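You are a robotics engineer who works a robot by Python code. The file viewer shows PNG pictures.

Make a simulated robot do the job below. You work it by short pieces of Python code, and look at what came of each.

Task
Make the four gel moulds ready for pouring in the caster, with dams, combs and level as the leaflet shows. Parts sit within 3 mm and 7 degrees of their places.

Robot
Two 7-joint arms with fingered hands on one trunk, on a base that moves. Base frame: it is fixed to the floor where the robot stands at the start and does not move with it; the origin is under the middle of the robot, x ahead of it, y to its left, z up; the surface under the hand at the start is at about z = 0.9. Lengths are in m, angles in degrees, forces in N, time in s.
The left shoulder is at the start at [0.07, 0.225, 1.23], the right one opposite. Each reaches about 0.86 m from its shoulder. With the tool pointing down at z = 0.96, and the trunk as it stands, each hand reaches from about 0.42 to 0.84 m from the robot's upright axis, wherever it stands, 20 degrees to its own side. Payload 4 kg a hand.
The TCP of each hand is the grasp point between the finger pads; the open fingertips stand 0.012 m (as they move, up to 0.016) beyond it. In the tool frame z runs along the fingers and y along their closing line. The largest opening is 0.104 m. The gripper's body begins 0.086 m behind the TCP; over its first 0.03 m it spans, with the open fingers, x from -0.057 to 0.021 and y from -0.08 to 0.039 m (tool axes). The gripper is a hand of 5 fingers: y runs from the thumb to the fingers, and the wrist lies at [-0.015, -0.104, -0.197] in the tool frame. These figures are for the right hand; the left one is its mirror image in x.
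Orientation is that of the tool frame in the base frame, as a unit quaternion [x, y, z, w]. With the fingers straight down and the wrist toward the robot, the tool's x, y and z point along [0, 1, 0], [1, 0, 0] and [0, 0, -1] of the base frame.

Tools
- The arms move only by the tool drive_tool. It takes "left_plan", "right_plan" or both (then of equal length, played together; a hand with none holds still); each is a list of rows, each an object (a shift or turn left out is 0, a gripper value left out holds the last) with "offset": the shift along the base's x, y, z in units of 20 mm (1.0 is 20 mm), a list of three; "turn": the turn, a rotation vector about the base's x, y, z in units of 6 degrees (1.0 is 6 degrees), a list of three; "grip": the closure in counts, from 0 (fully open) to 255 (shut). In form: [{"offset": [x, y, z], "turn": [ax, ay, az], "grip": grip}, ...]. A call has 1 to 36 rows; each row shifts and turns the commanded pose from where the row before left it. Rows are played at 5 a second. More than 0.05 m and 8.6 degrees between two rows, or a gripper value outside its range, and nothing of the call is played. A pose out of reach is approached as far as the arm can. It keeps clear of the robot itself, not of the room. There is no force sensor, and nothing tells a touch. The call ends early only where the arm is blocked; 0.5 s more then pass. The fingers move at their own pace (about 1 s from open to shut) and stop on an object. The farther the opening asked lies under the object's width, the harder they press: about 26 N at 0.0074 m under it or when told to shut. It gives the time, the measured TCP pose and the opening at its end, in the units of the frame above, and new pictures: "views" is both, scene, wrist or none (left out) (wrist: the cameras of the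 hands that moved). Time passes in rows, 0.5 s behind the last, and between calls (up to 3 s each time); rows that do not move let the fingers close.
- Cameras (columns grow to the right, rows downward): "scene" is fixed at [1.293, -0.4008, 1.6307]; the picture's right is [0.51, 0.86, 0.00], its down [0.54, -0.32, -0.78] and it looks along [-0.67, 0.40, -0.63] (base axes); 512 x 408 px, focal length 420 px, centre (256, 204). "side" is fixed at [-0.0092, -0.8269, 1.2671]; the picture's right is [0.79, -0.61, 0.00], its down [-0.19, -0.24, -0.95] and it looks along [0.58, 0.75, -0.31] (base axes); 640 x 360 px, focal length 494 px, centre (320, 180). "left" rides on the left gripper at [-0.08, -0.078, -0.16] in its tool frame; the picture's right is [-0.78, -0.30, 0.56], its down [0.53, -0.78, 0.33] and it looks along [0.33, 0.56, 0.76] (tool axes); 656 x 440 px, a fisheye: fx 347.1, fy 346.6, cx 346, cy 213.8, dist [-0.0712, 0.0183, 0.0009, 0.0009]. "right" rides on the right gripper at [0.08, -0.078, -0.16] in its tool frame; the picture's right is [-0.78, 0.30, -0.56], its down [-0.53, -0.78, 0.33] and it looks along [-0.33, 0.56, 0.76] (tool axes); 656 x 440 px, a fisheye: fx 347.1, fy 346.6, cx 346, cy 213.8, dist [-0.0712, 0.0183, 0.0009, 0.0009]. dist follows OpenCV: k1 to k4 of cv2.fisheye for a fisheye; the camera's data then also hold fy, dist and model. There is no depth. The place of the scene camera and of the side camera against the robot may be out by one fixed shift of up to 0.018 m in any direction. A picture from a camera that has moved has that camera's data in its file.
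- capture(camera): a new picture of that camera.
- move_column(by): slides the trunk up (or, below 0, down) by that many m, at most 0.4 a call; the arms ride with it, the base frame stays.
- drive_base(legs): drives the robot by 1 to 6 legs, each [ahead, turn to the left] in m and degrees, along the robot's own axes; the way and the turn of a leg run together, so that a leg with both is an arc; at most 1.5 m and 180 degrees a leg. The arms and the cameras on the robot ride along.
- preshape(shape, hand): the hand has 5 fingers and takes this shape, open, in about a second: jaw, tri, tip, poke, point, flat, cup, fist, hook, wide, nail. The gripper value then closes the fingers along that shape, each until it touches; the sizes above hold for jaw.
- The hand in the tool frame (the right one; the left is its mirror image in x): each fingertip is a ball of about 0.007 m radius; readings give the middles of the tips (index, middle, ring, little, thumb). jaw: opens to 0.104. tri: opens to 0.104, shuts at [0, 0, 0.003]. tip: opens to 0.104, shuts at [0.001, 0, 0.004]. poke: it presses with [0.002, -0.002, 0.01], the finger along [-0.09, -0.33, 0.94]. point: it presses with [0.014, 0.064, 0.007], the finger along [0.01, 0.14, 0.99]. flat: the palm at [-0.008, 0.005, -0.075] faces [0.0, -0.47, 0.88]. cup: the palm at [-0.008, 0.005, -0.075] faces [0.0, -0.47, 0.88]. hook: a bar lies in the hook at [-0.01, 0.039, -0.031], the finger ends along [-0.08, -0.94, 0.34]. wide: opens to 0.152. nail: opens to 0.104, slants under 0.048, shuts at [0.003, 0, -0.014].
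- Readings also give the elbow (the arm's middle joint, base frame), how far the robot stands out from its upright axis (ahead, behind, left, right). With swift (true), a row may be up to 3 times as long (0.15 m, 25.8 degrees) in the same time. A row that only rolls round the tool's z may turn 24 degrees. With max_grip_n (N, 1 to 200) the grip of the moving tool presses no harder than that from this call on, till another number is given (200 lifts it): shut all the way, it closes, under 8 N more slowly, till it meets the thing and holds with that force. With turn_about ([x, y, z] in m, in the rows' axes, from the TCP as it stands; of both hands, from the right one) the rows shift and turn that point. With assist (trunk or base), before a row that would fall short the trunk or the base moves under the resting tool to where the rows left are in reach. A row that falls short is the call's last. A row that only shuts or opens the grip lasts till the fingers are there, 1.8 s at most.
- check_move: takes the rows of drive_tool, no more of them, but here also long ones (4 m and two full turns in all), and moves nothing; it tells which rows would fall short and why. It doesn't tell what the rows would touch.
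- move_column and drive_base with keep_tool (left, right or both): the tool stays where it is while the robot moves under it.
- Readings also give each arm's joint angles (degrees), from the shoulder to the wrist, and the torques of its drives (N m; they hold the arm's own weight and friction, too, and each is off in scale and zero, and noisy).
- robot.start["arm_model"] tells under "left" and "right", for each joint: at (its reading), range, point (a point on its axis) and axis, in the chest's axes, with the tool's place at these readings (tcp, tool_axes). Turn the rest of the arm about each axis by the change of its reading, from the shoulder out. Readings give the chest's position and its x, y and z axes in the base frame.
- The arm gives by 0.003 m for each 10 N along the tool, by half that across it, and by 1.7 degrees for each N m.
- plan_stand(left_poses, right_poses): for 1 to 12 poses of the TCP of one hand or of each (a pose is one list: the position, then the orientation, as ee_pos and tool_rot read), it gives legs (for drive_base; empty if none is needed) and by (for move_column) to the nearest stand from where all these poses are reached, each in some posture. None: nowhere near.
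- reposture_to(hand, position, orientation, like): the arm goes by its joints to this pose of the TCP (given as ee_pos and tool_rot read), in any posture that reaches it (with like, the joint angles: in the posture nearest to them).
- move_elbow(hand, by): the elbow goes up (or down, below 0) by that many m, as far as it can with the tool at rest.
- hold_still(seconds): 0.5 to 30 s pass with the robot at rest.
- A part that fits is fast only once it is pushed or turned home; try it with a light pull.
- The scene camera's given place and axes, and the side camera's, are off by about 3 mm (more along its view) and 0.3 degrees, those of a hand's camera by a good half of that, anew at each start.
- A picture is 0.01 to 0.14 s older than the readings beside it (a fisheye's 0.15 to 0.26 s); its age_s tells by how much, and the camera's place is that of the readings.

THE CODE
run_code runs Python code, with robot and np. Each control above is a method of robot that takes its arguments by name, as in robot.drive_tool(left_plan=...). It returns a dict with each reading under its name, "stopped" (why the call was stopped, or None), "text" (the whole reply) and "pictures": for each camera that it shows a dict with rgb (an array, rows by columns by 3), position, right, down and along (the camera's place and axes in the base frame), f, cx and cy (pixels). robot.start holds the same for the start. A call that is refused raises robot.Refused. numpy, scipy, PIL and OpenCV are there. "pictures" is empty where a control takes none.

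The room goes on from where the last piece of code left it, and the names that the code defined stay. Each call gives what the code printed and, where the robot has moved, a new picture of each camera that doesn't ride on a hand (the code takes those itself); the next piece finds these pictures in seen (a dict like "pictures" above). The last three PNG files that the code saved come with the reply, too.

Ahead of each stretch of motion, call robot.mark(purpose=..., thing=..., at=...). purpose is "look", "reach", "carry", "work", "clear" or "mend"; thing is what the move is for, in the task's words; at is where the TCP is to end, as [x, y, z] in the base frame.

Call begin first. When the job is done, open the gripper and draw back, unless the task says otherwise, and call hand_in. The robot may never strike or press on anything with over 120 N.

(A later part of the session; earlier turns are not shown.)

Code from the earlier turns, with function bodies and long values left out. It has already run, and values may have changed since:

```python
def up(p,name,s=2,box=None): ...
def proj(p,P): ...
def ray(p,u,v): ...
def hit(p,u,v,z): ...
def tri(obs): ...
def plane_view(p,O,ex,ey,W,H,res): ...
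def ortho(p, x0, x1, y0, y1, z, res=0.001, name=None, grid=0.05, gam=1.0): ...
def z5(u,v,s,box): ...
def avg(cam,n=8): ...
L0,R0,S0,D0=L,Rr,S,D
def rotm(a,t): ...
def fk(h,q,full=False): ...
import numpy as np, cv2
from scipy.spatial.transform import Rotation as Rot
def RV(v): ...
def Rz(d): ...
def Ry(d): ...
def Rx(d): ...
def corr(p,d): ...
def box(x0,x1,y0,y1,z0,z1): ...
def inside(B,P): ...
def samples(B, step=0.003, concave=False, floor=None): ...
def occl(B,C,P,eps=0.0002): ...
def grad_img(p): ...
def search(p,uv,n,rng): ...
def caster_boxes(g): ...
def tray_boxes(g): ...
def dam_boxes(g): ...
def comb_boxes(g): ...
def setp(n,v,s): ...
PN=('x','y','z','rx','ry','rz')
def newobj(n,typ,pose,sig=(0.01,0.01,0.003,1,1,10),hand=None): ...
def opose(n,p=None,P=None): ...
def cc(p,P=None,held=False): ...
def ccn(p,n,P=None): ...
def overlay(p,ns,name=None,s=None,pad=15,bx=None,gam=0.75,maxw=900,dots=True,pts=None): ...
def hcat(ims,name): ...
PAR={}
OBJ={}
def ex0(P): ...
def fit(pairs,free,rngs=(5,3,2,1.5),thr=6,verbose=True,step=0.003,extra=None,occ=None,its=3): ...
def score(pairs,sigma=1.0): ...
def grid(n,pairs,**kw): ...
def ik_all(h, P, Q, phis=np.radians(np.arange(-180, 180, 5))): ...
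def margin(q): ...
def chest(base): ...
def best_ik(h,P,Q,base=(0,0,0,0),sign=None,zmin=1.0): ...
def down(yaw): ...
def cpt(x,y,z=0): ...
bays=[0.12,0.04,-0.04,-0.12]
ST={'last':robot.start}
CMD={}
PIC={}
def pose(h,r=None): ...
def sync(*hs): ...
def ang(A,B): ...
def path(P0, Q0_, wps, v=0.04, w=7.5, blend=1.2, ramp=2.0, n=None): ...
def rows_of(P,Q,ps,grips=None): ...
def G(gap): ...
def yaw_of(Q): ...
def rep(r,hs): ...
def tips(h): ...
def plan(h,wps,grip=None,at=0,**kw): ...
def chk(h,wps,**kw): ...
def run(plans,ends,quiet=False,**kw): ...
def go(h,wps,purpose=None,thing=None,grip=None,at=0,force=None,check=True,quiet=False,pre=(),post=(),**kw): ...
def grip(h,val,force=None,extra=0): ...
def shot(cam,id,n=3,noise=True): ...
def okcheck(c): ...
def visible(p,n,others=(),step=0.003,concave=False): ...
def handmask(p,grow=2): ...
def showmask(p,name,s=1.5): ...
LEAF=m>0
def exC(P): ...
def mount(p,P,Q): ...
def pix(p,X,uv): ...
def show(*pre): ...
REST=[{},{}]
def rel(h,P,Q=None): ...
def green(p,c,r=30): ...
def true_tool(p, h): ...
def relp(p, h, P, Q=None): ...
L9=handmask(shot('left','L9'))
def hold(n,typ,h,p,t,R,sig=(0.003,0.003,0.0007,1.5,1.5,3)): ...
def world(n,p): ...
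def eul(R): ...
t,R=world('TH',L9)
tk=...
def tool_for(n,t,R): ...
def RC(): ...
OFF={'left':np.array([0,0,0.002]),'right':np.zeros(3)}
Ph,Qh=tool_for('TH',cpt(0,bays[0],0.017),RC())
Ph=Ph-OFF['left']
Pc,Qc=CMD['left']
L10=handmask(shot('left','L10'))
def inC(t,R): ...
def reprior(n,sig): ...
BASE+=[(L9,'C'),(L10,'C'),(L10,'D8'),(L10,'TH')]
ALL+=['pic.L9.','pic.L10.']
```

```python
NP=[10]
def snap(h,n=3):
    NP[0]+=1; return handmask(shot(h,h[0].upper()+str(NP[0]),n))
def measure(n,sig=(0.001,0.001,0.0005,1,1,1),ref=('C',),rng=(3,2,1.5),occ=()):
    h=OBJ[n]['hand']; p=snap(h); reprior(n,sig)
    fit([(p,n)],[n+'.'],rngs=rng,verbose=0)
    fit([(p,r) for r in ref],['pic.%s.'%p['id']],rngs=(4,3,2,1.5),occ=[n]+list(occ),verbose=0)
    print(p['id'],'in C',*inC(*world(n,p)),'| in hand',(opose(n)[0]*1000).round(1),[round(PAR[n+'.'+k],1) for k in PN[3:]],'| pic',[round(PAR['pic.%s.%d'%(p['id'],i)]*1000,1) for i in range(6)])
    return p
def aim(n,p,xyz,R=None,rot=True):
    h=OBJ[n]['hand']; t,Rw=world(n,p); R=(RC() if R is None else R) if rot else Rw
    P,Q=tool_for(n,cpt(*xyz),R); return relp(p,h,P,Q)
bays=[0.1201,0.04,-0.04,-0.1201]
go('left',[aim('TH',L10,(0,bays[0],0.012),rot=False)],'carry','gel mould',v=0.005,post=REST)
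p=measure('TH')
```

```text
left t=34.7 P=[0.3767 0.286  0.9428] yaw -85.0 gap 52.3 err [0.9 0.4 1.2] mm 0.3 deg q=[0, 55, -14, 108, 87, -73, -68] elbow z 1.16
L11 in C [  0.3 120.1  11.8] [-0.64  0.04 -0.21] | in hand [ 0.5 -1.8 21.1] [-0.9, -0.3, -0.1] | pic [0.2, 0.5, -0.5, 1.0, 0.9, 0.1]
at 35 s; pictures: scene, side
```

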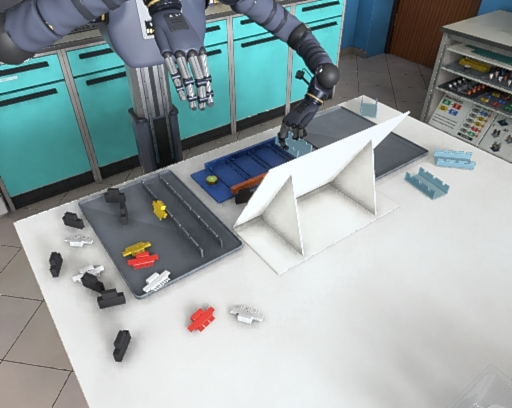

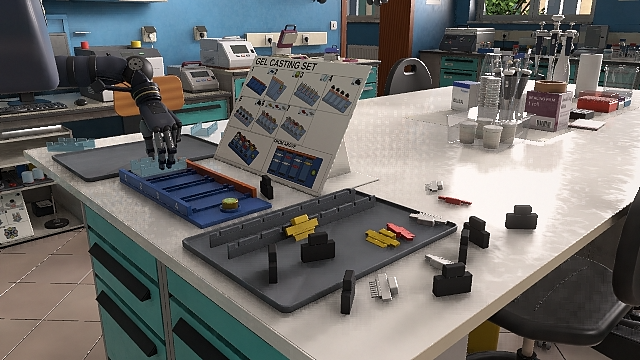

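```python
go('left',[aim('TH',p,(0,bays[0],0.0),rot=False)],'carry','gel mould',v=0.005,post=REST)
p=measure('TH')
for k,q in PIC.items():
    if q['cam']=='left': print(k,mount(q,*q['tool']['left'])[0]*1000)
overlay(p,['TH','C'],'a.png',bx=(280,140,540,390),maxw=900,dots=False);
```

```text
left t=36.2 P=[0.3746 0.2867 0.9316] yaw -85.0 gap 52.3 err [-0.9  1.2  1.8] mm 0.3 deg q=[-1, 54, -14, 107, 86, -72, -69] elbow z 1.15
L12 in C [ -0.5 119.4   0.2] [-0.76 -0.07 -0.14] | in hand [ 1.6 -0.1 20.8] [-1.1, -0.3, -0.2] | pic [0.6, 0.4, 0.1, -1.1, 0.3, -0.6]
L1 [ -79.5  -77.7 -160.5]
L2 [ -79.5  -77.7 -160.5]
L3 [ -79.3  -77.5 -160.5]
L4 [ -80.1  -78.9 -160.2]
L5 [ -80.7  -78.6 -159.7]
L6 [ -80.7  -79.2 -160.4]
L7 [ -79.6  -78.3 -159.8]
L8 [ -80.4  -77.6 -159.5]
L9 [ -81.   -78.6 -158.9]
L10 [ -79.7  -79.6 -159.6]
L11 [ -80.9  -79.4 -159.8]
L12 [ -79.6  -78.5 -160.8]
at 36 s; pictures: scene, side, a.png
```

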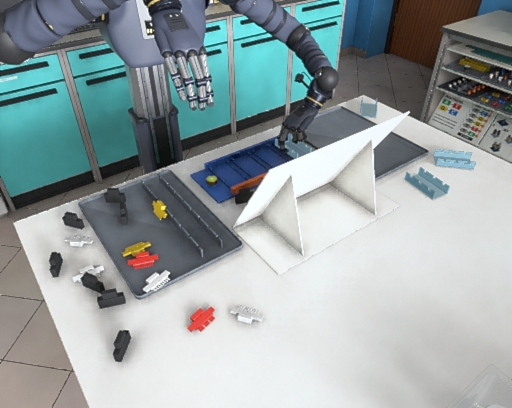

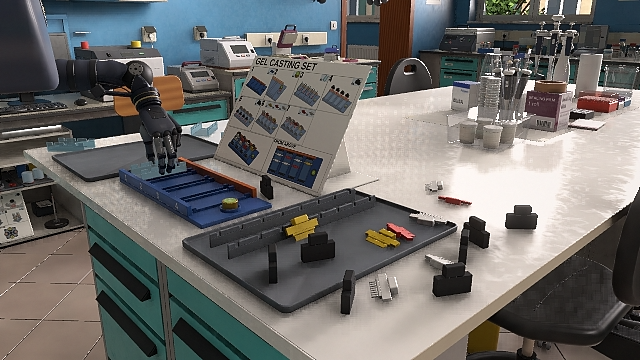

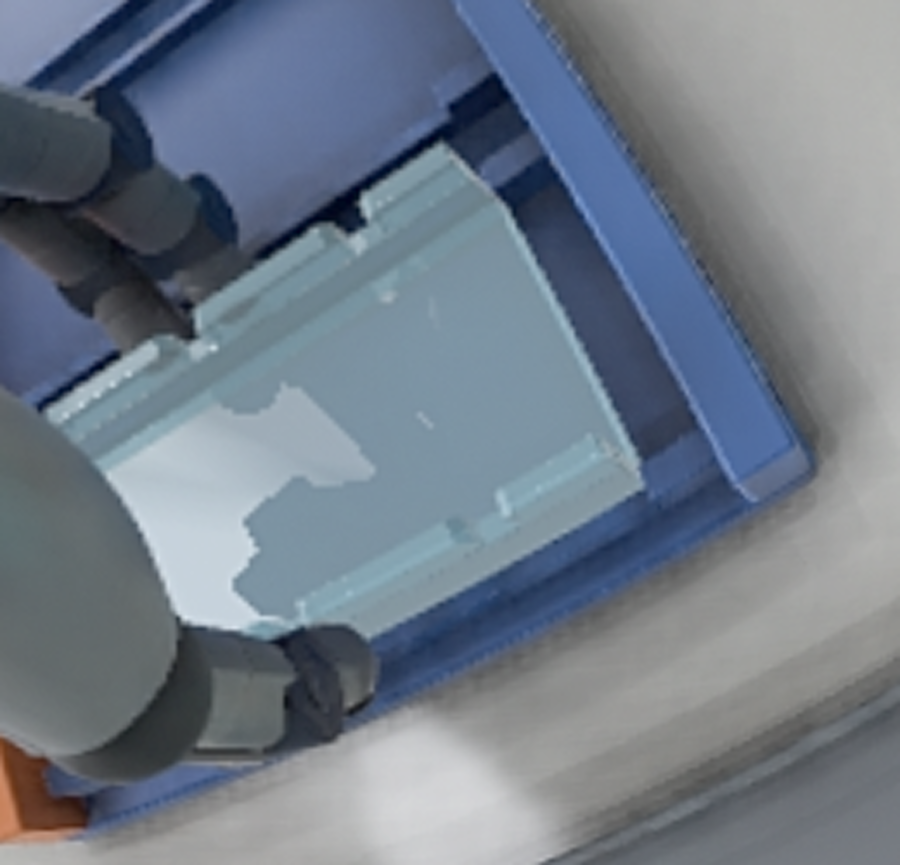

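```python
MT={'left':np.array([-0.0801,-0.0784,-0.160]),'right':np.array([0.0801,-0.0784,-0.160])}
Ms=[ (q['tool']['left'][1].T@np.array([q['right'],q['down'],q['along']]).T) for q in PIC.values() if q['cam']=='left']
ML=Rot.from_matrix(np.array(Ms)).mean().as_matrix(); Mi=np.diag([-1,1,1.]); MR=Mi@ML@np.diag([-1,1,1.])
MR_=pose('right',robot.start)[1].T@np.array([R0['right'],R0['down'],R0['along']]).T; print(ang(MR,MR_))
MQ={'left':ML,'right':MR}
def fixtool(p):
    h=p['cam']; M=Rot.from_matrix(np.array([p['right'],p['down'],p['along']]).T).as_matrix(); Q=M@MQ[h].T
    p['tool_read']=p['tool'][h]; p['tool'][h]=(p['position']-Q@MT[h],Q); return p
def snap(h,n=3):
    NP[0]+=1; return handmask(fixtool(shot(h,h[0].upper()+str(NP[0]),n)))
BASE=[q for q in BASE if q[1] not in('TH',)]
def placed(n,typ,xyz,sig=(0.0007,0.0007,0.0002,1e-4,1e-4,0.7)):
    x=cpt(*xyz); newobj(n,typ,(*x,0,0,PAR['C.rz']),sig)
placed('B1','tray',(0,bays[0],0))
robot.mark(purpose='clear',thing='gel mould',at=[0.375,0.287,0.99])
grip('left',G(0.066))
t2=opose('T2')[0]; Q2=down(PAR['T2.rz']+90); Pc=CMD['left'][0]
go('left',[(Pc+[0,0,0.03],None,1.5),(Pc+[0,0.03,0.06],None),(t2+[0.01,-0.04,0.09],down(35)),(t2+[0,0,0.065],Q2,1.5)],'reach','gel mould',grip=G(0.085),at=6,post=REST)
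p=snap('left'); up(p,'a.png',1.5)
```

```text
0.18035462397655633
left t=37.5 P=[0.3746 0.2868 0.9304] yaw -85.0 gap 66.5 err [-0.9  1.3  0.6] mm 0.3 deg q=[-1, 54, -14, 106, 86, -72, -70] elbow z 1.15
left t=42.7 P=[0.2705 0.7084 0.9689] yaw 46.1 gap 85.5 err [-2.   2.4  1.3] mm 0.3 deg q=[-38, 42, 52, 92, 46, -58, 15] elbow z 1.16
at 43 s; pictures: scene, side, a.png
```

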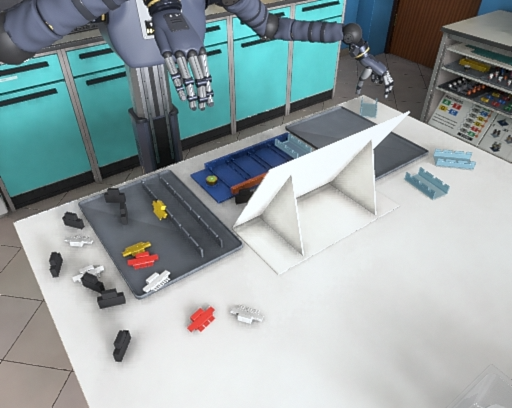

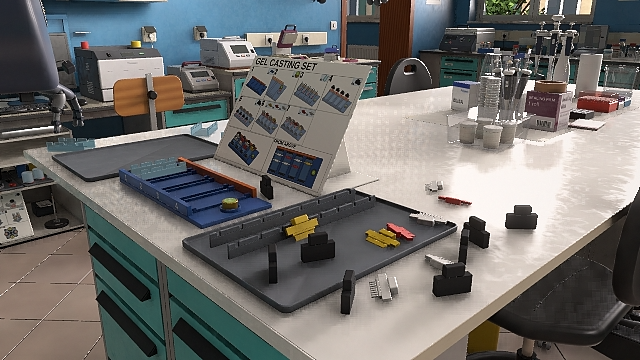

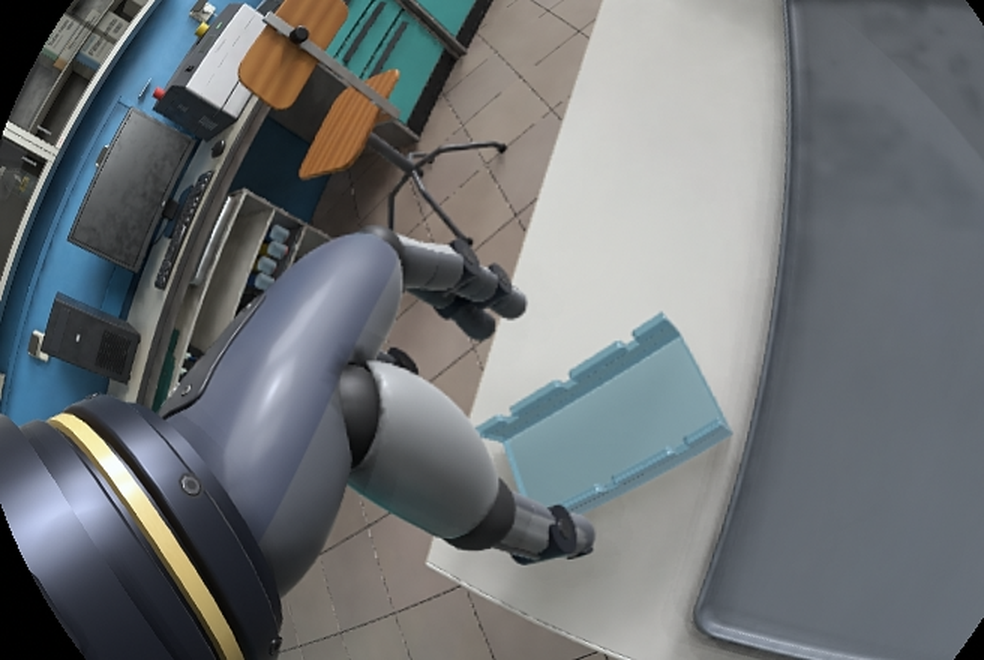

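```python
def locate(n,p,gridn=True,sig=(0.005,0.005,0.001,1e-4,1e-4,4),occ=()):
    reprior(n,sig)
    if gridn: grid(n,[(p,n)],x=np.arange(-3,4)*0.0015,y=np.arange(-3,4)*0.0015,rz=[-3,0,3])
    fit([(p,n)],[n+'.'],rngs=(3,2,1.5),occ=occ)
locate('T2',p); overlay(p,['T2'],'a.png',maxw=600)
def pick_tray(n,p,yaw,lean=0):
    t=opose(n)[0]; Q=down(yaw)@Ry(lean); tg=t+[0,0,0.017]-Q@[0,-0.0015,0.0035]
    go('left',[relp(p,'left',tg,Q)],'reach','gel mould',v=0.02,grip=G(0.074))
    grip('left',255,force=8,extra=2); print(tips('left')[[0,1,4]].tolist())
    q=snap('left'); tl=(t-tg)@Q
    newobj('TH','tray',(*tl,0,0,0),(0.003,0.003,0.001,0.5,0.5,3),hand='left'); R=opose(n)[1]
    if (Q.T@R)[0,0]<0: R=R@Rz(180)
    OBJ['TH']['pre']=Q.T@R
    fit([(q,'TH')],['TH.'],rngs=(4,3,2,1.5)); return q
```

```text
L13/T2 n306 m0.31
T2.x=271.5(0.1) T2.y=707.2(0.2) T2.z=-1.2(0.4) T2.rz=-44.1(0.1)
at 43 s; pictures: a.png
```

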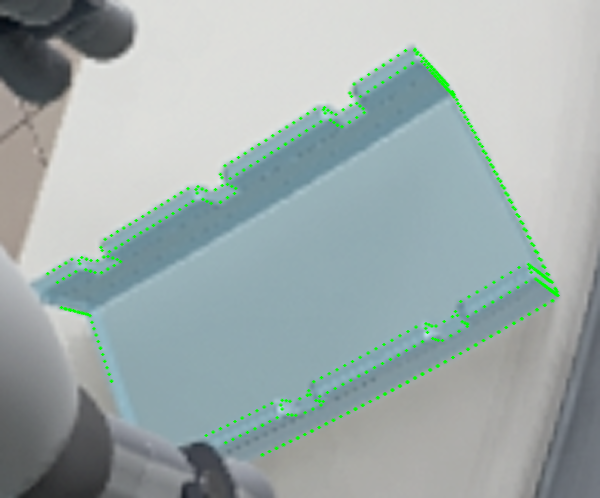

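```python
q=pick_tray('T2',p,PAR['T2.rz']+90)
assert 0.048<ST['last']['left_finger_gap']<0.058
OFF['left']=np.array([-0.0005,0.001,0.0015])
Ph,Qh=tool_for('TH',cpt(0,bays[1],0.014),RC()); Ph=Ph-OFF['left']; Pc,Qc=CMD['left']
go('left',[(Pc+[0,0,0.02],None,2),(Pc+[0.01,-0.02,0.07],None),(Ph+[0,0.03,0.055],Qh),(Ph+[0,0,0.035],Qh,1.5),(Ph,Qh,2)],'carry','gel mould',post=REST)
p=measure('TH',sig=(0.002,0.002,0.0006,1.5,1.5,2),occ=['B1'])
overlay(p,['TH','C','B1'],'a.png',bx=(260,100,560,440),maxw=900);
```

```text
left t=44.1 P=[0.2697 0.7068 0.9226] yaw 46.0 gap 74.7 err [-4.2  1.8  2.4] mm 0.2 deg q=[-34, 40, 46, 88, 43, -52, 14] elbow z 1.14
left t=45.8 P=[0.2696 0.7068 0.9228] yaw 46.0 gap 52.8 err [-4.3  1.8  2.6] mm 0.2 deg q=[-34, 40, 46, 88, 43, -52, 14] elbow z 1.14
[[-0.0093, 0.0334, 0.0042], [0.0082, 0.0325, 0.0041], [-0.0005, -0.0361, 0.0035]]
L14/TH n200 m0.34
TH.x=0.1(0.1) TH.y=-0.8(0.4) TH.z=21.6(0.5) TH.rx=0.1(0.3) TH.ry=-0.3(0.3) TH.rz=0.5(0.2)
left t=51.4 P=[0.3834 0.2051 0.9458] yaw -85.4 gap 52.4 err [-0.7 -1.8  1.8] mm 0.3 deg q=[10, 51, -27, 112, 79, -71, -56] elbow z 1.14
L15 in C [-0.3 39.9 14.2] [-0.56 -1.19 -0.28] | in hand [ 0.4 -1.1 21.6] [-0.5, -1.7, 0.1] | pic [0.4, 0.3, 0.7, -1.1, 1.2, 0.7]
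at 51 s; pictures: scene, side, a.png
```

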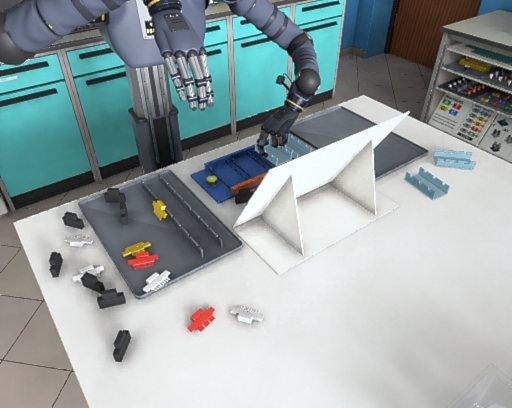

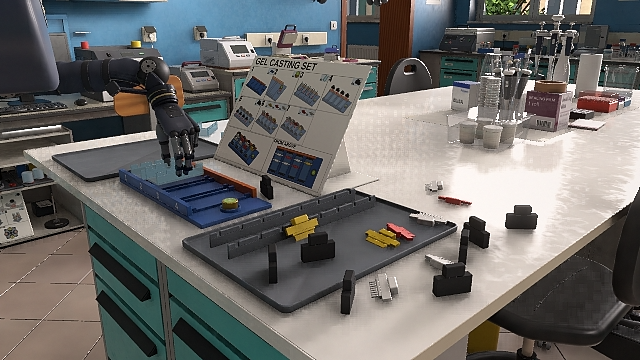

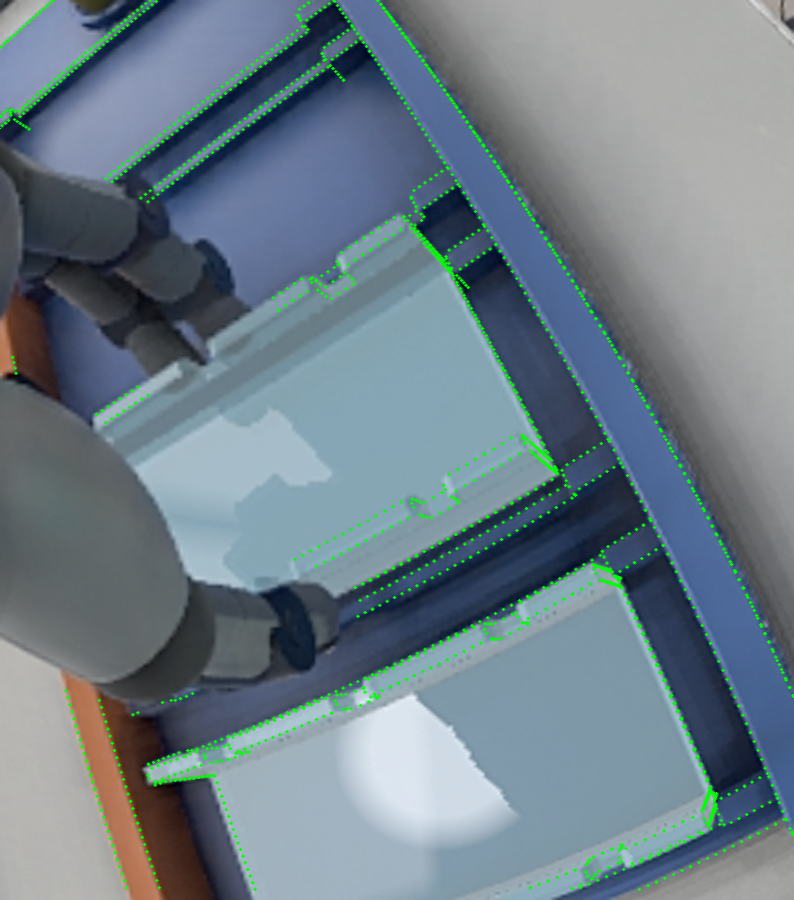

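```python
go('left',[aim('TH',p,(0,bays[1],0.0),rot=False)],'carry','gel mould',v=0.005,post=REST)
p=measure('TH',occ=['B1'])
overlay(p,['TH','C','B1'],'a.png',bx=(280,140,540,400),maxw=800,dots=False);
def lean_Q(yaw,lean): return down(yaw)@Ry(lean)
print(lean_Q(-90,15)[:,2])
for st in ((-0.025,0.28,-25),(-0.025,0.28,-30),(-0.028,0.32,-25),(-0.022,0.25,-30)):
  for dz in (0.04,0.12):
    print(st,dz,[[best_ik('left',P_,Q_@Ry(ln),(*st,dz))[0] for n,P_,Q_ in tk if n not in('b1','b2')] for ln in (0,10,20)])
```

```text
left t=52.9 P=[0.3834 0.2066 0.9327] yaw -85.4 gap 51.7 err [-0.9 -0.4  2.8] mm 0.3 deg q=[9, 50, -28, 110, 79, -70, -57] elbow z 1.14
L16 in C [-0.7 39.5  1.2] [-0.6  -0.31 -0.04] | in hand [ 0.1 -1.1 21.5] [-0.4, -0.8, 0.3] | pic [0.3, -0.2, -1.0, -0.4, 1.2, 1.6]
[ 2.58819045e-01  5.74693726e-17 -9.65925826e-01]
(-0.025, 0.28, -25) 0.04 [[52, -99, 28, 41], [63, 38, 23, 36], [60, 53, 19, 33]]
(-0.025, 0.28, -25) 0.12 [[39, -99, 36, 49], [54, 13, 32, 44], [65, 40, 29, 42]]
(-0.025, 0.28, -30) 0.04 [[54, 18, 23, 36], [54, 43, 19, 32], [54, 57, 16, 29]]
(-0.025, 0.28, -30) 0.12 [[41, -99, 32, 44], [56, 26, 28, 40], [61, 44, 25, 38]]
(-0.028, 0.32, -25) 0.04 [[60, 10, 34, 44], [67, 42, 29, 43], [62, 56, 26, 41]]
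(-0.028, 0.32, -25) 0.12 [[48, -99, 42, 42], [61, 23, 38, 41], [70, 44, 35, 39]]
(-0.022, 0.25, -30) 0.04 [[47, -99, 19, 31], [54, 39, 15, 27], [53, 54, 11, 24]]
(-0.022, 0.25, -30) 0.12 [[32, -99, 28, 39], [50, 18, 24, 35], [61, 40, 21, 32]]
at 53 s; pictures: scene, side, a.png
```

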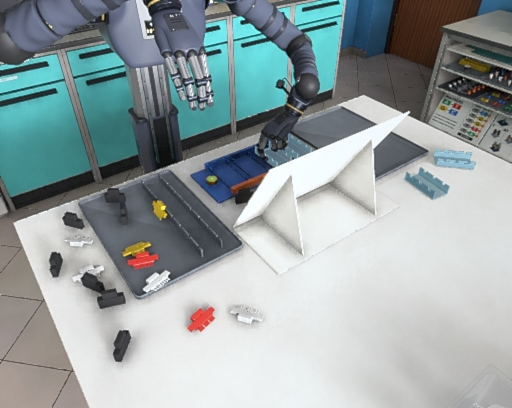

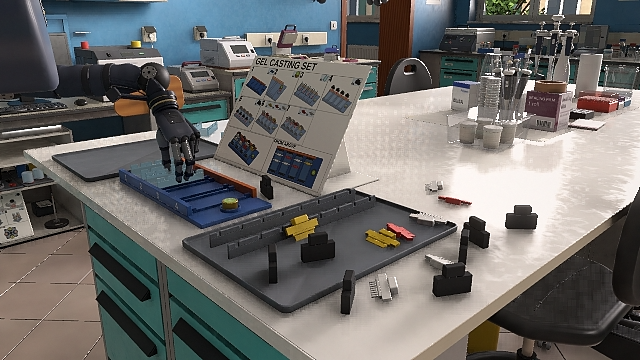

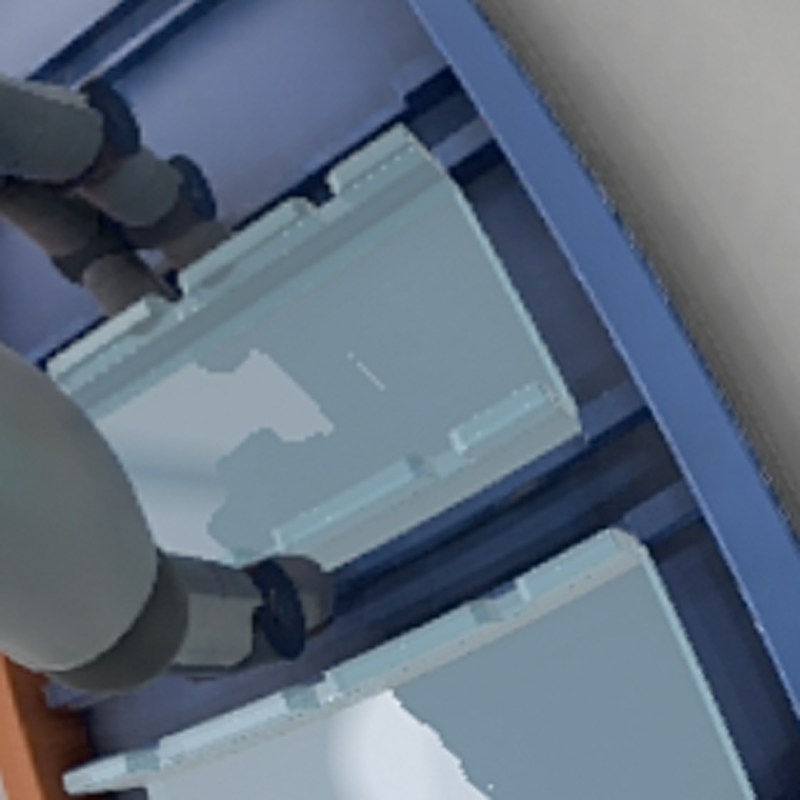

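```python
placed('B2','tray',(0,bays[1],0))
robot.mark(purpose='clear',thing='gel mould',at=[0.383,0.207,1.05])
grip('left',G(0.063)); Pc=CMD['left'][0]
go('left',[(Pc+[0,0,0.03],None,1.8),(Pc+[0,0.02,0.12],None)],grip=G(0.085),at=4,post=REST)
p=snap('left'); fit([(p,'C')],['pic.%s.'%p['id']],occ=['B1','B2'],verbose=0)
for n in ('B1','B2'): reprior(n,(0.001,0.001,0.001,1,1,1))
fit([(p,'B1'),(p,'B2')],['B1.','B2.'],rngs=(2,1.5),occ=['C'],verbose=0); print([inC(*opose(n)) for n in('B1','B2')])
overlay(p,['C','B1','B2'],'a.png',maxw=700)
robot.mark(purpose='reach',thing='gel mould',at=[0.718,0.517,0.97])
r=robot.drive_base(legs=[[0,-83],[-0.305,0],[0,57]]); ST['last']=r; sync(); rep(r,['left','right']); print(r['robot x, y, heading'],r['chest position'])
```

```text
left t=54.2 P=[0.3835 0.2068 0.932 ] yaw -85.4 gap 64.8 err [-0.8 -0.2  2.1] mm 0.3 deg q=[9, 50, -28, 110, 79, -70, -57] elbow z 1.14
left t=56.0 P=[0.3829 0.2261 1.0544] yaw -85.4 gap 86.8 err [-1.4 -0.9  4.5] mm 0.3 deg q=[16, 58, -19, 121, 90, -80, -47] elbow z 1.18
[(array([ -0.6, 120.2,   2.3]), array([-0.27, -0.76, -0.11])), (array([-0.8, 40.2,  2.4]), array([-0.06, -1.  ,  0.3 ]))]
left t=64.3 P=[0.3966 0.3488 1.0542] yaw -110.4 gap 86.8 err [0. 0. 0.] mm 0.0 deg q=[16, 58, -19, 121, 90, -80, -47] elbow z 1.18
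right t=64.3 P=[ 0.4476 -0.0554  1.2927] yaw -25.1 gap 103.5 err [0. 0. 0.] mm 0.0 deg q=[92, 32, -67, 96, -119, 95, -123] elbow z 1.37
[-0.0449, 0.3068, -25.0] [-0.0447, 0.3061, 1.3475]
at 64 s; pictures: scene, side, a.png
```

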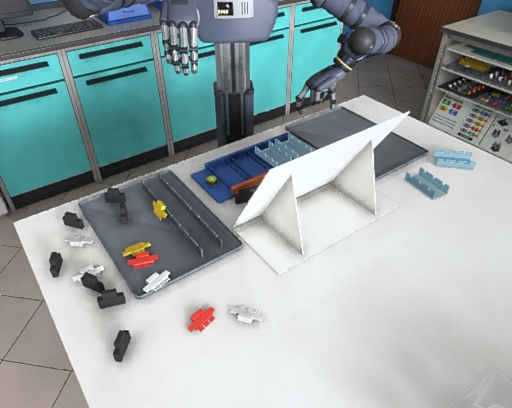

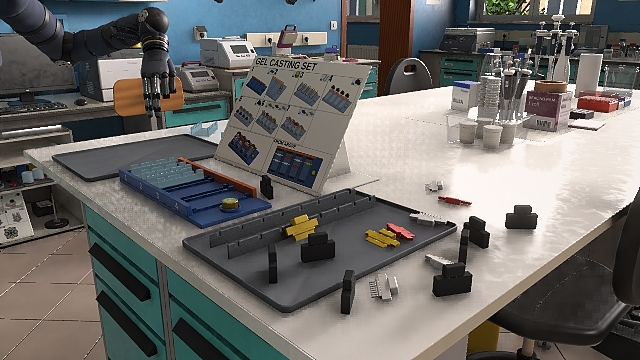

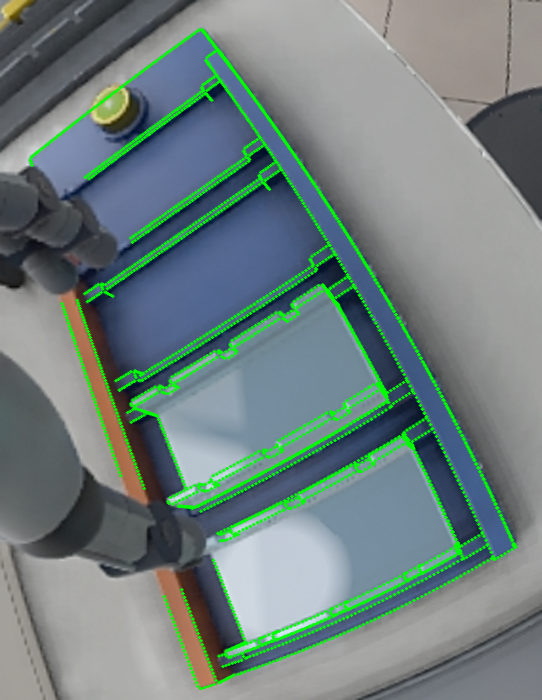

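```python
pL17=p
S2=shot('scene','S2');S2['mask']=LEAF;D3p=shot('side','D3')
for n in ('B1','B2'): reprior(n,(0.001,0.001,0.002,1,1,1))
prs=[(q,n) for q in (pL17,D3p,S2) for n in ('B1','B2','C')]
fit(prs,['B1.','B2.','pic.%s.'%pL17['id']],rngs=(2,1.5,1.5),verbose=1); print([inC(*opose(n)) for n in('B1','B2')])
hcat([overlay(D3p,['B1','B2','C'],bx=(115,150,235,205),maxw=1300)],'a.png');hcat([overlay(D3p,['B1','B2','C'],bx=(115,150,235,205),maxw=1300,dots=False)],'b.png')
def base_now():
    r=ST['last']; return (*r['robot x, y, heading'],r['chest position'][2]-1.2304)
for ln in (0,10,15,20,25): print(ln,[best_ik('left',P_+[0,0,dz],Q_@Ry(ln),base_now())[0] for n,P_,Q_ in tk if n not in('b1','b2') for dz in (0,0.05)])
```

```text
L17/B1 n289 m0.23 L17/B2 n377 m0.25 L17/C n1130 m0.21 D3/B1 n221 m0.43 D3/B2 n236 m0.53 D3/C n1174 m0.29 S2/B1 n204 m0.58 S2/B2 n210 m0.35 S2/C n808 m0.39
B1.x=375.8(0.1) B1.y=288.4(0.3) B1.z=912.8(0.4) B1.rx=-0.3(0.6) B1.ry=-0.5(0.4) B1.rz=4.9(0.1) B2.x=382.7(0.1) B2.y=208.8(0.2) B2.z=912.5(0.4) B2.rx=-0.1(0.4) B2.ry=-0.7(0.4) B2.rz=5.3(0.2)
[(array([ -0.7, 120.1,   2.8]), array([-0.33, -0.54, -0.12])), (array([-0.8, 40.2,  2.5]), array([-0.07, -0.74,  0.24]))]
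0 [38, 47, -99, -99, 42, 37, 45, 46]
10 [54, 61, -99, 22, 38, 32, 44, 45]
15 [59, 66, 20, 35, 36, 30, 43, 44]
20 [64, 70, 33, 44, 34, 29, 42, 43]
25 [68, 67, 41, 50, 33, 27, 41, 42]
at 64 s; pictures: a.png, b.png
```

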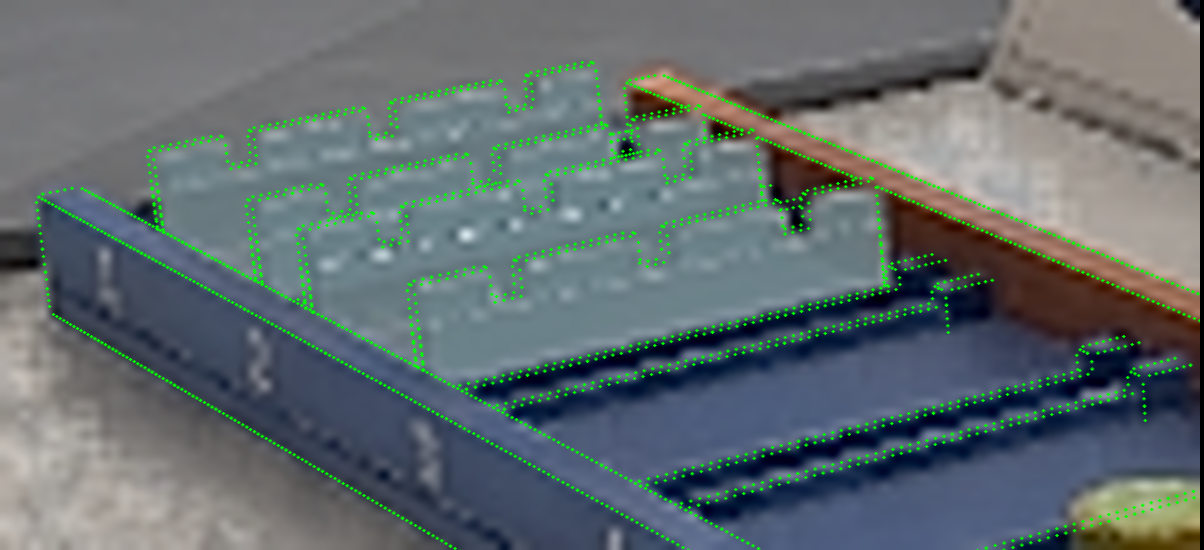

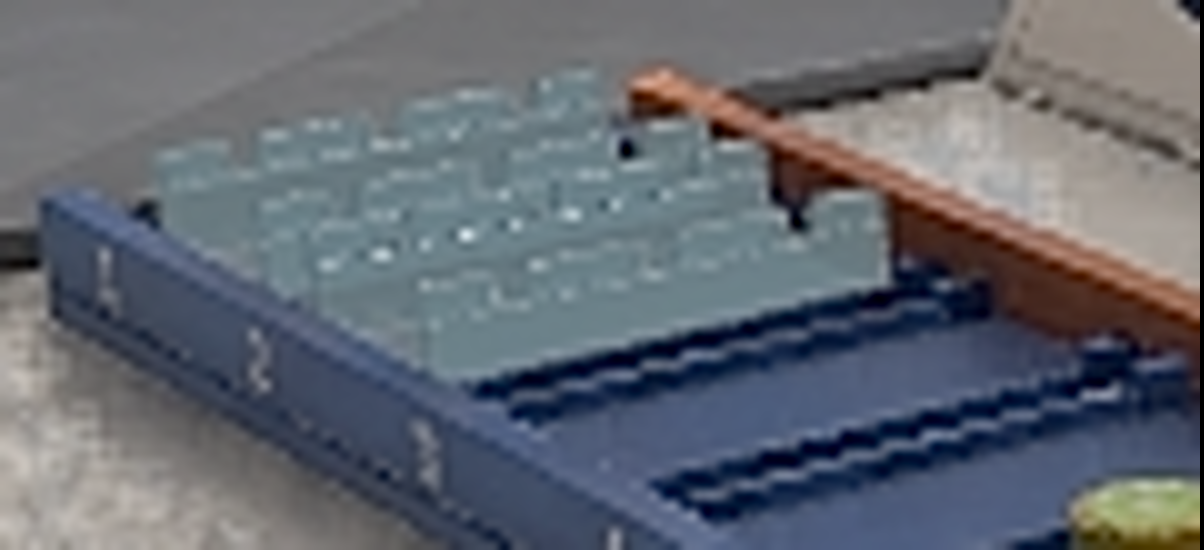

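```python
placed('B1','tray',(0,bays[0],0));placed('B2','tray',(0,bays[1],0))
t3=opose('T3')[0]; Q3=down(PAR['T3.rz']-90)
go('left',[((0.47,0.50,1.03),down(-80)),(t3+[-0.02,-0.02,0.09],Q3),(t3+[0,0,0.062],Q3,1.5)],'reach','gel mould',post=REST)
p=snap('left'); locate('T3',p); overlay(p,['T3'],'a.png',maxw=600);
```

```text
left t=68.4 P=[0.6786 0.6889 0.9652] yaw -41.7 gap 86.8 err [1.2 3.3 0.6] mm 0.3 deg q=[22, 61, -6, 48, 90, -62, -60] elbow z 1.21
L18/T3 n289 m0.41
T3.x=676.5(0.2) T3.y=689.2(0.1) T3.z=-0.1(0.4) T3.rz=48.6(0.1)
at 68 s; pictures: scene, side, a.png
```

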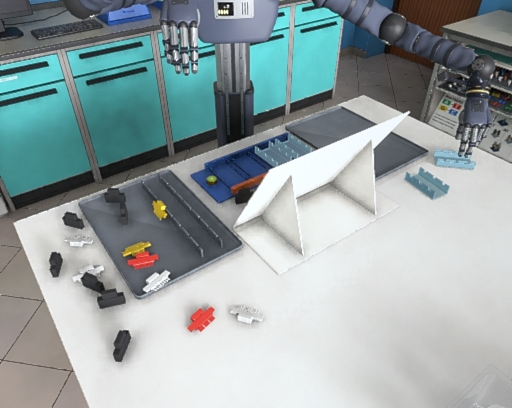

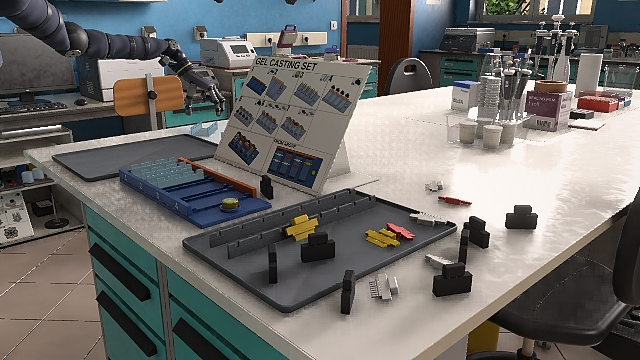

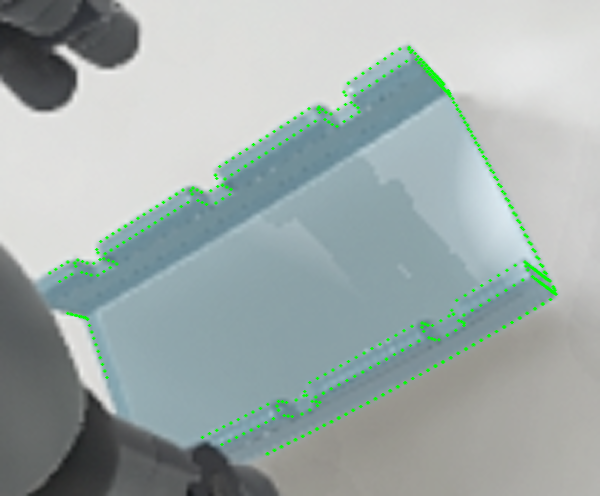

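```python
q=pick_tray('T3',p,PAR['T3.rz']-90)
assert 0.048<ST['last']['left_finger_gap']<0.058
OFF['left']=np.array([0,0.001,0.0])
Ph,Qh=tool_for('TH',cpt(0,bays[2],0.014),RC()); Ph=Ph-OFF['left']; Pc,Qc=CMD['left']
go('left',[(Pc+[0,0,0.02],None,2),(Pc+[-0.03,-0.02,0.075],None),((0.44,0.44,1.0),down(-75)),(Ph+[0,0.03,0.055],Qh),(Ph+[0,0,0.035],Qh,1.5),(Ph,Qh,2)],'carry','gel mould',post=REST)
p=measure('TH',sig=(0.002,0.002,0.0006,1.5,1.5,2),occ=['B1','B2'])
overlay(p,['TH','C','B1','B2'],'a.png',bx=(260,100,560,440),maxw=900);
```

```text
left t=69.8 P=[0.6787 0.6864 0.9193] yaw -41.2 gap 76.0 err [ 1.3  2.4 -1.1] mm 0.1 deg q=[25, 56, -7, 39, 88, -60, -66] elbow z 1.19
left t=71.7 P=[0.6786 0.6865 0.919 ] yaw -41.2 gap 52.6 err [ 1.2  2.5 -1.4] mm 0.2 deg q=[25, 56, -7, 39, 88, -60, -66] elbow z 1.19
[[-0.008, 0.0309, 0.0034], [0.0084, 0.0307, 0.0026], [0.0002, -0.0379, 0.0023]]
L19/TH n198 m0.32
TH.x=-1.0(0.1) TH.y=-2.5(0.3) TH.z=19.4(0.5) TH.rx=-0.3(0.3) TH.ry=-0.1(0.3) TH.rz=-0.6(0.2)
left t=77.7 P=[0.3921 0.1265 0.9426] yaw -84.2 gap 51.2 err [ 0.3  1.  -0.8] mm 0.3 deg q=[27, 22, -45, 102, 42, -68, -11] elbow z 1.08
L20 in C [  1.1 -38.6  13.4] [-0.34 -1.14  0.01] | in hand [-0.5 -3.2 19.5] [-0.8, -1.5, -0.7] | pic [0.6, 0.6, -0.5, 0.6, 0.7, 1.2]
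at 78 s; pictures: scene, side, a.png
```

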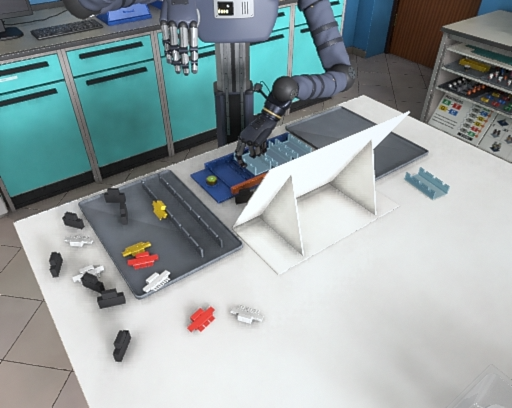

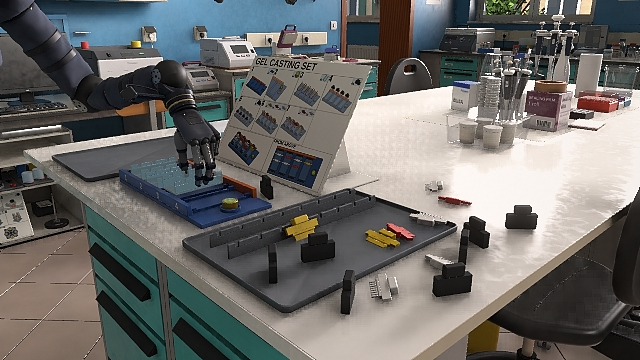

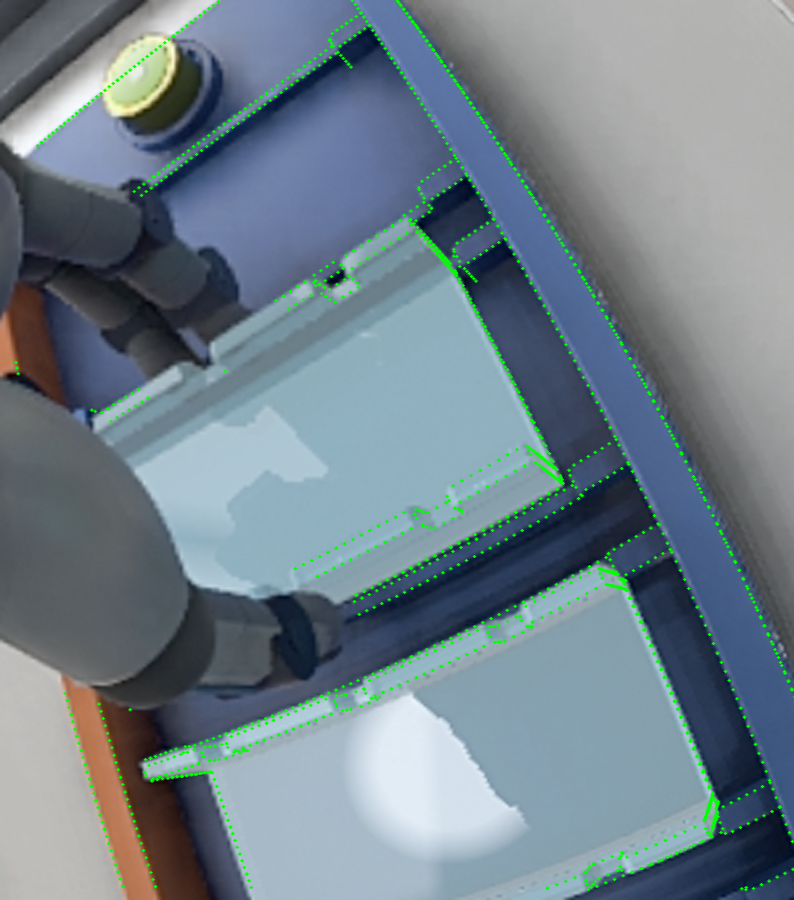

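```python
def insert(n,p,xy,z1,z2,thing,v=0.005,R=None,rot=False,post=REST):
    h=OBJ[n]['hand']; a=aim(n,p,(*xy,z1),R,rot); b=aim(n,p,(*xy,z2),R,rot)
    R1,ps1=plan(h,[a],v=v,ramp=1); ps2=path(*a,[b],v=v)[0]; R2=rows_of(*a,ps2)
    robot.mark(purpose='carry',thing=thing,at=[round(float(x),4) for x in b[0]])
    return run({h:R1+[{}]+R2+list(post)},{h:b})
insert('TH',p,(0,bays[2]),0.0125,0.0,'gel mould')
p=measure('TH',occ=['B1','B2'])
overlay(p,['TH','C','B1'],'a.png',bx=(280,140,540,400),maxw=600,dots=False);
```

```text
left t=79.6 P=[0.3908 0.1245 0.9306] yaw -84.2 gap 51.1 err [-0.   0.5  0.6] mm 0.3 deg q=[26, 22, -46, 101, 42, -67, -12] elbow z 1.08
L21 in C [ -0.2 -40.4   1.2] [-0.53 -0.62  0.15] | in hand [-0.6 -2.9 19.2] [-0.9, -0.9, -0.6] | pic [0.5, 0.4, 0.1, -0.2, 1.3, 1.6]
at 80 s; pictures: scene, side, a.png
```

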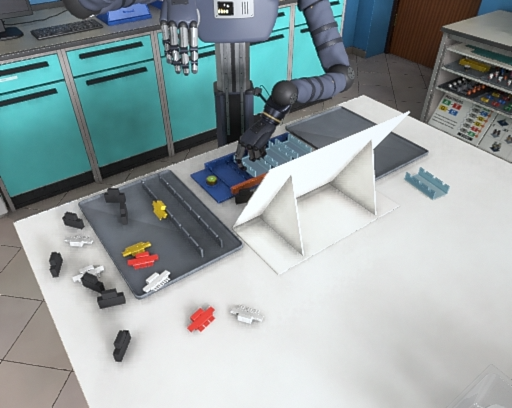

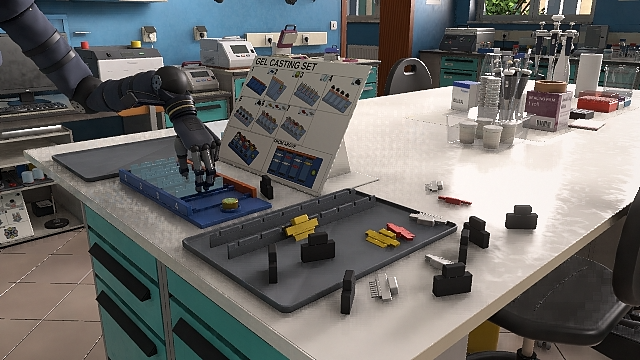

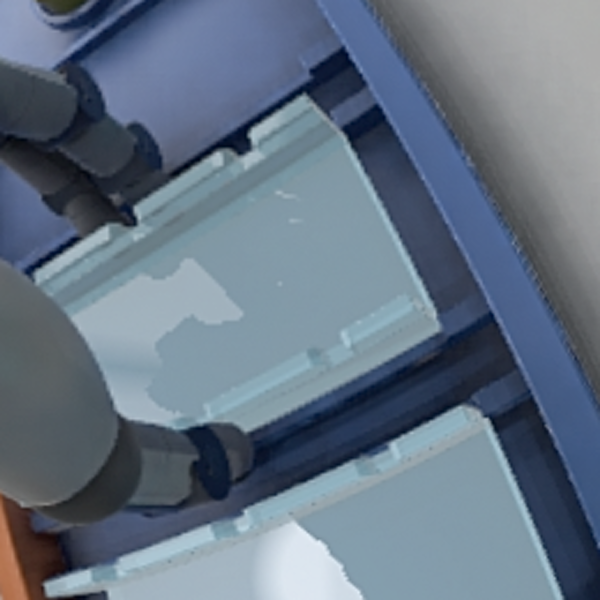

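```python
placed('B3','tray',(0,bays[2],0.001))
robot.mark(purpose='clear',thing='gel mould',at=[0.39,0.125,0.99])
grip('left',G(0.063)); Pc=CMD['left'][0]
t4=opose('T4')[0]; Q4=down(PAR['T4.rz']-90)@Ry(20); print(t4,yaw_of(Q4))
go('left',[(Pc+[0,0,0.03],None,1.8),(Pc+[0,0.03,0.07],None),((0.45,0.47,1.0),down(-88)@Ry(10)),(t4+[-0.03,0.005,0.085],Q4),(t4+[0,0,0.062],Q4,1.5)],'reach','gel mould',grip=G(0.082),at=7,post=REST)
p=snap('left'); locate('T4',p); overlay(p,['T4'],'a.png',maxw=600);
```

```text
left t=80.9 P=[0.3912 0.1261 0.9283] yaw -84.3 gap 65.5 err [ 0.4  2.1 -1.7] mm 0.3 deg q=[26, 22, -46, 101, 42, -67, -12] elbow z 1.08
[0.71870701 0.51649818 0.90260409] -93.78178782147346
left t=85.9 P=[0.7195 0.5163 0.9648] yaw -93.8 gap 83.5 err [ 0.8 -0.2  0.2] mm 0.2 deg q=[42, 48, -23, 43, 90, -70, -106] elbow z 1.20
L22/T4 n316 m0.30
T4.x=718.3(0.2) T4.y=515.3(0.1) T4.z=-0.1(0.3) T4.rz=-2.7(0.1)
at 86 s; pictures: scene, side, a.png
```

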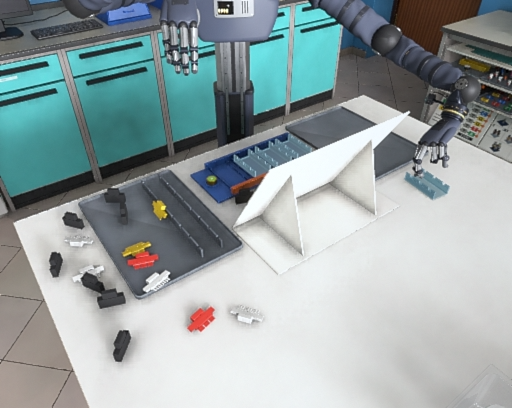

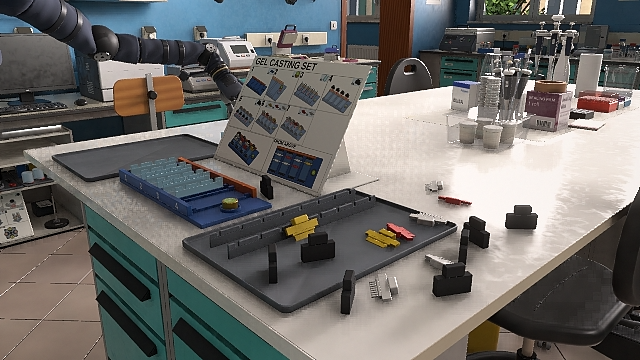

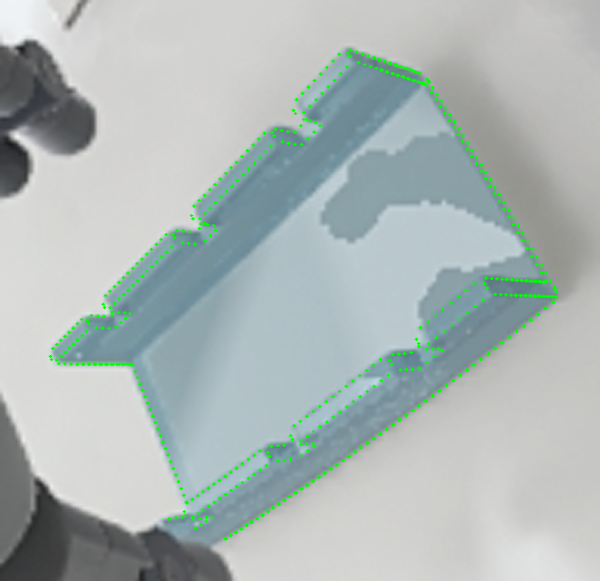

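```python
pT4=p
q=pick_tray('T4',p,PAR['T4.rz']-90,lean=20)
assert 0.048<ST['last']['left_finger_gap']<0.058
OFF['left']=np.array([0.0007,0.0015,-0.001])
Ph,Qh=tool_for('TH',cpt(0,bays[3],0.015),RC()); Ph=Ph-OFF['left']; Pc,Qc=CMD['left']
go('left',[(Pc+[0,0,0.02],None,2),(Pc+[-0.04,0.0,0.075],None),((0.44,0.47,1.0),Qh),(Ph+[0,0.03,0.055],Qh),(Ph+[0,0,0.035],Qh,1.5),(Ph,Qh,2)],'carry','gel mould',post=REST)
p=measure('TH',sig=(0.002,0.002,0.0006,1.5,1.5,2),occ=['B1','B2','B3'])
overlay(p,['TH','C','B3'],'a.png',bx=(260,130,520,440),maxw=900);
```

```text
left t=87.3 P=[0.7171 0.5133 0.9223] yaw -93.0 gap 71.3 err [0.4 0.3 0.1] mm 0.4 deg q=[42, 44, -23, 36, 90, -67, -111] elbow z 1.18
left t=89.0 P=[0.7171 0.5138 0.9224] yaw -93.0 gap 52.9 err [0.4 0.8 0.2] mm 0.4 deg q=[42, 44, -23, 36, 90, -67, -111] elbow z 1.18
[[-0.0099, 0.0323, 0.0036], [0.0076, 0.0329, 0.0038], [-0.0001, -0.0354, 0.0027]]
L23/TH n178 m0.33
TH.x=-6.4(0.2) TH.y=0.1(0.3) TH.z=20.0(0.4) TH.rx=0.1(0.3) TH.ry=-0.2(0.3) TH.rz=-0.1(0.2)
left t=94.6 P=[0.3973 0.0472 0.9468] yaw -84.9 gap 52.0 err [ 1.2 -0.5 -0.1] mm 0.0 deg q=[28, 9, -52, 98, 14, -68, -10] elbow z 1.06
L24 in C [-1.000e-01 -1.204e+02  1.470e+01] [ 0.43  0.38 -0.89] | in hand [-6.4 -0.6 20.4] [0.5, -0.0, -1.0] | pic [1.0, 0.6, 0.2, 0.7, 3.2, 0.6]
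at 95 s; pictures: scene, side, a.png
```

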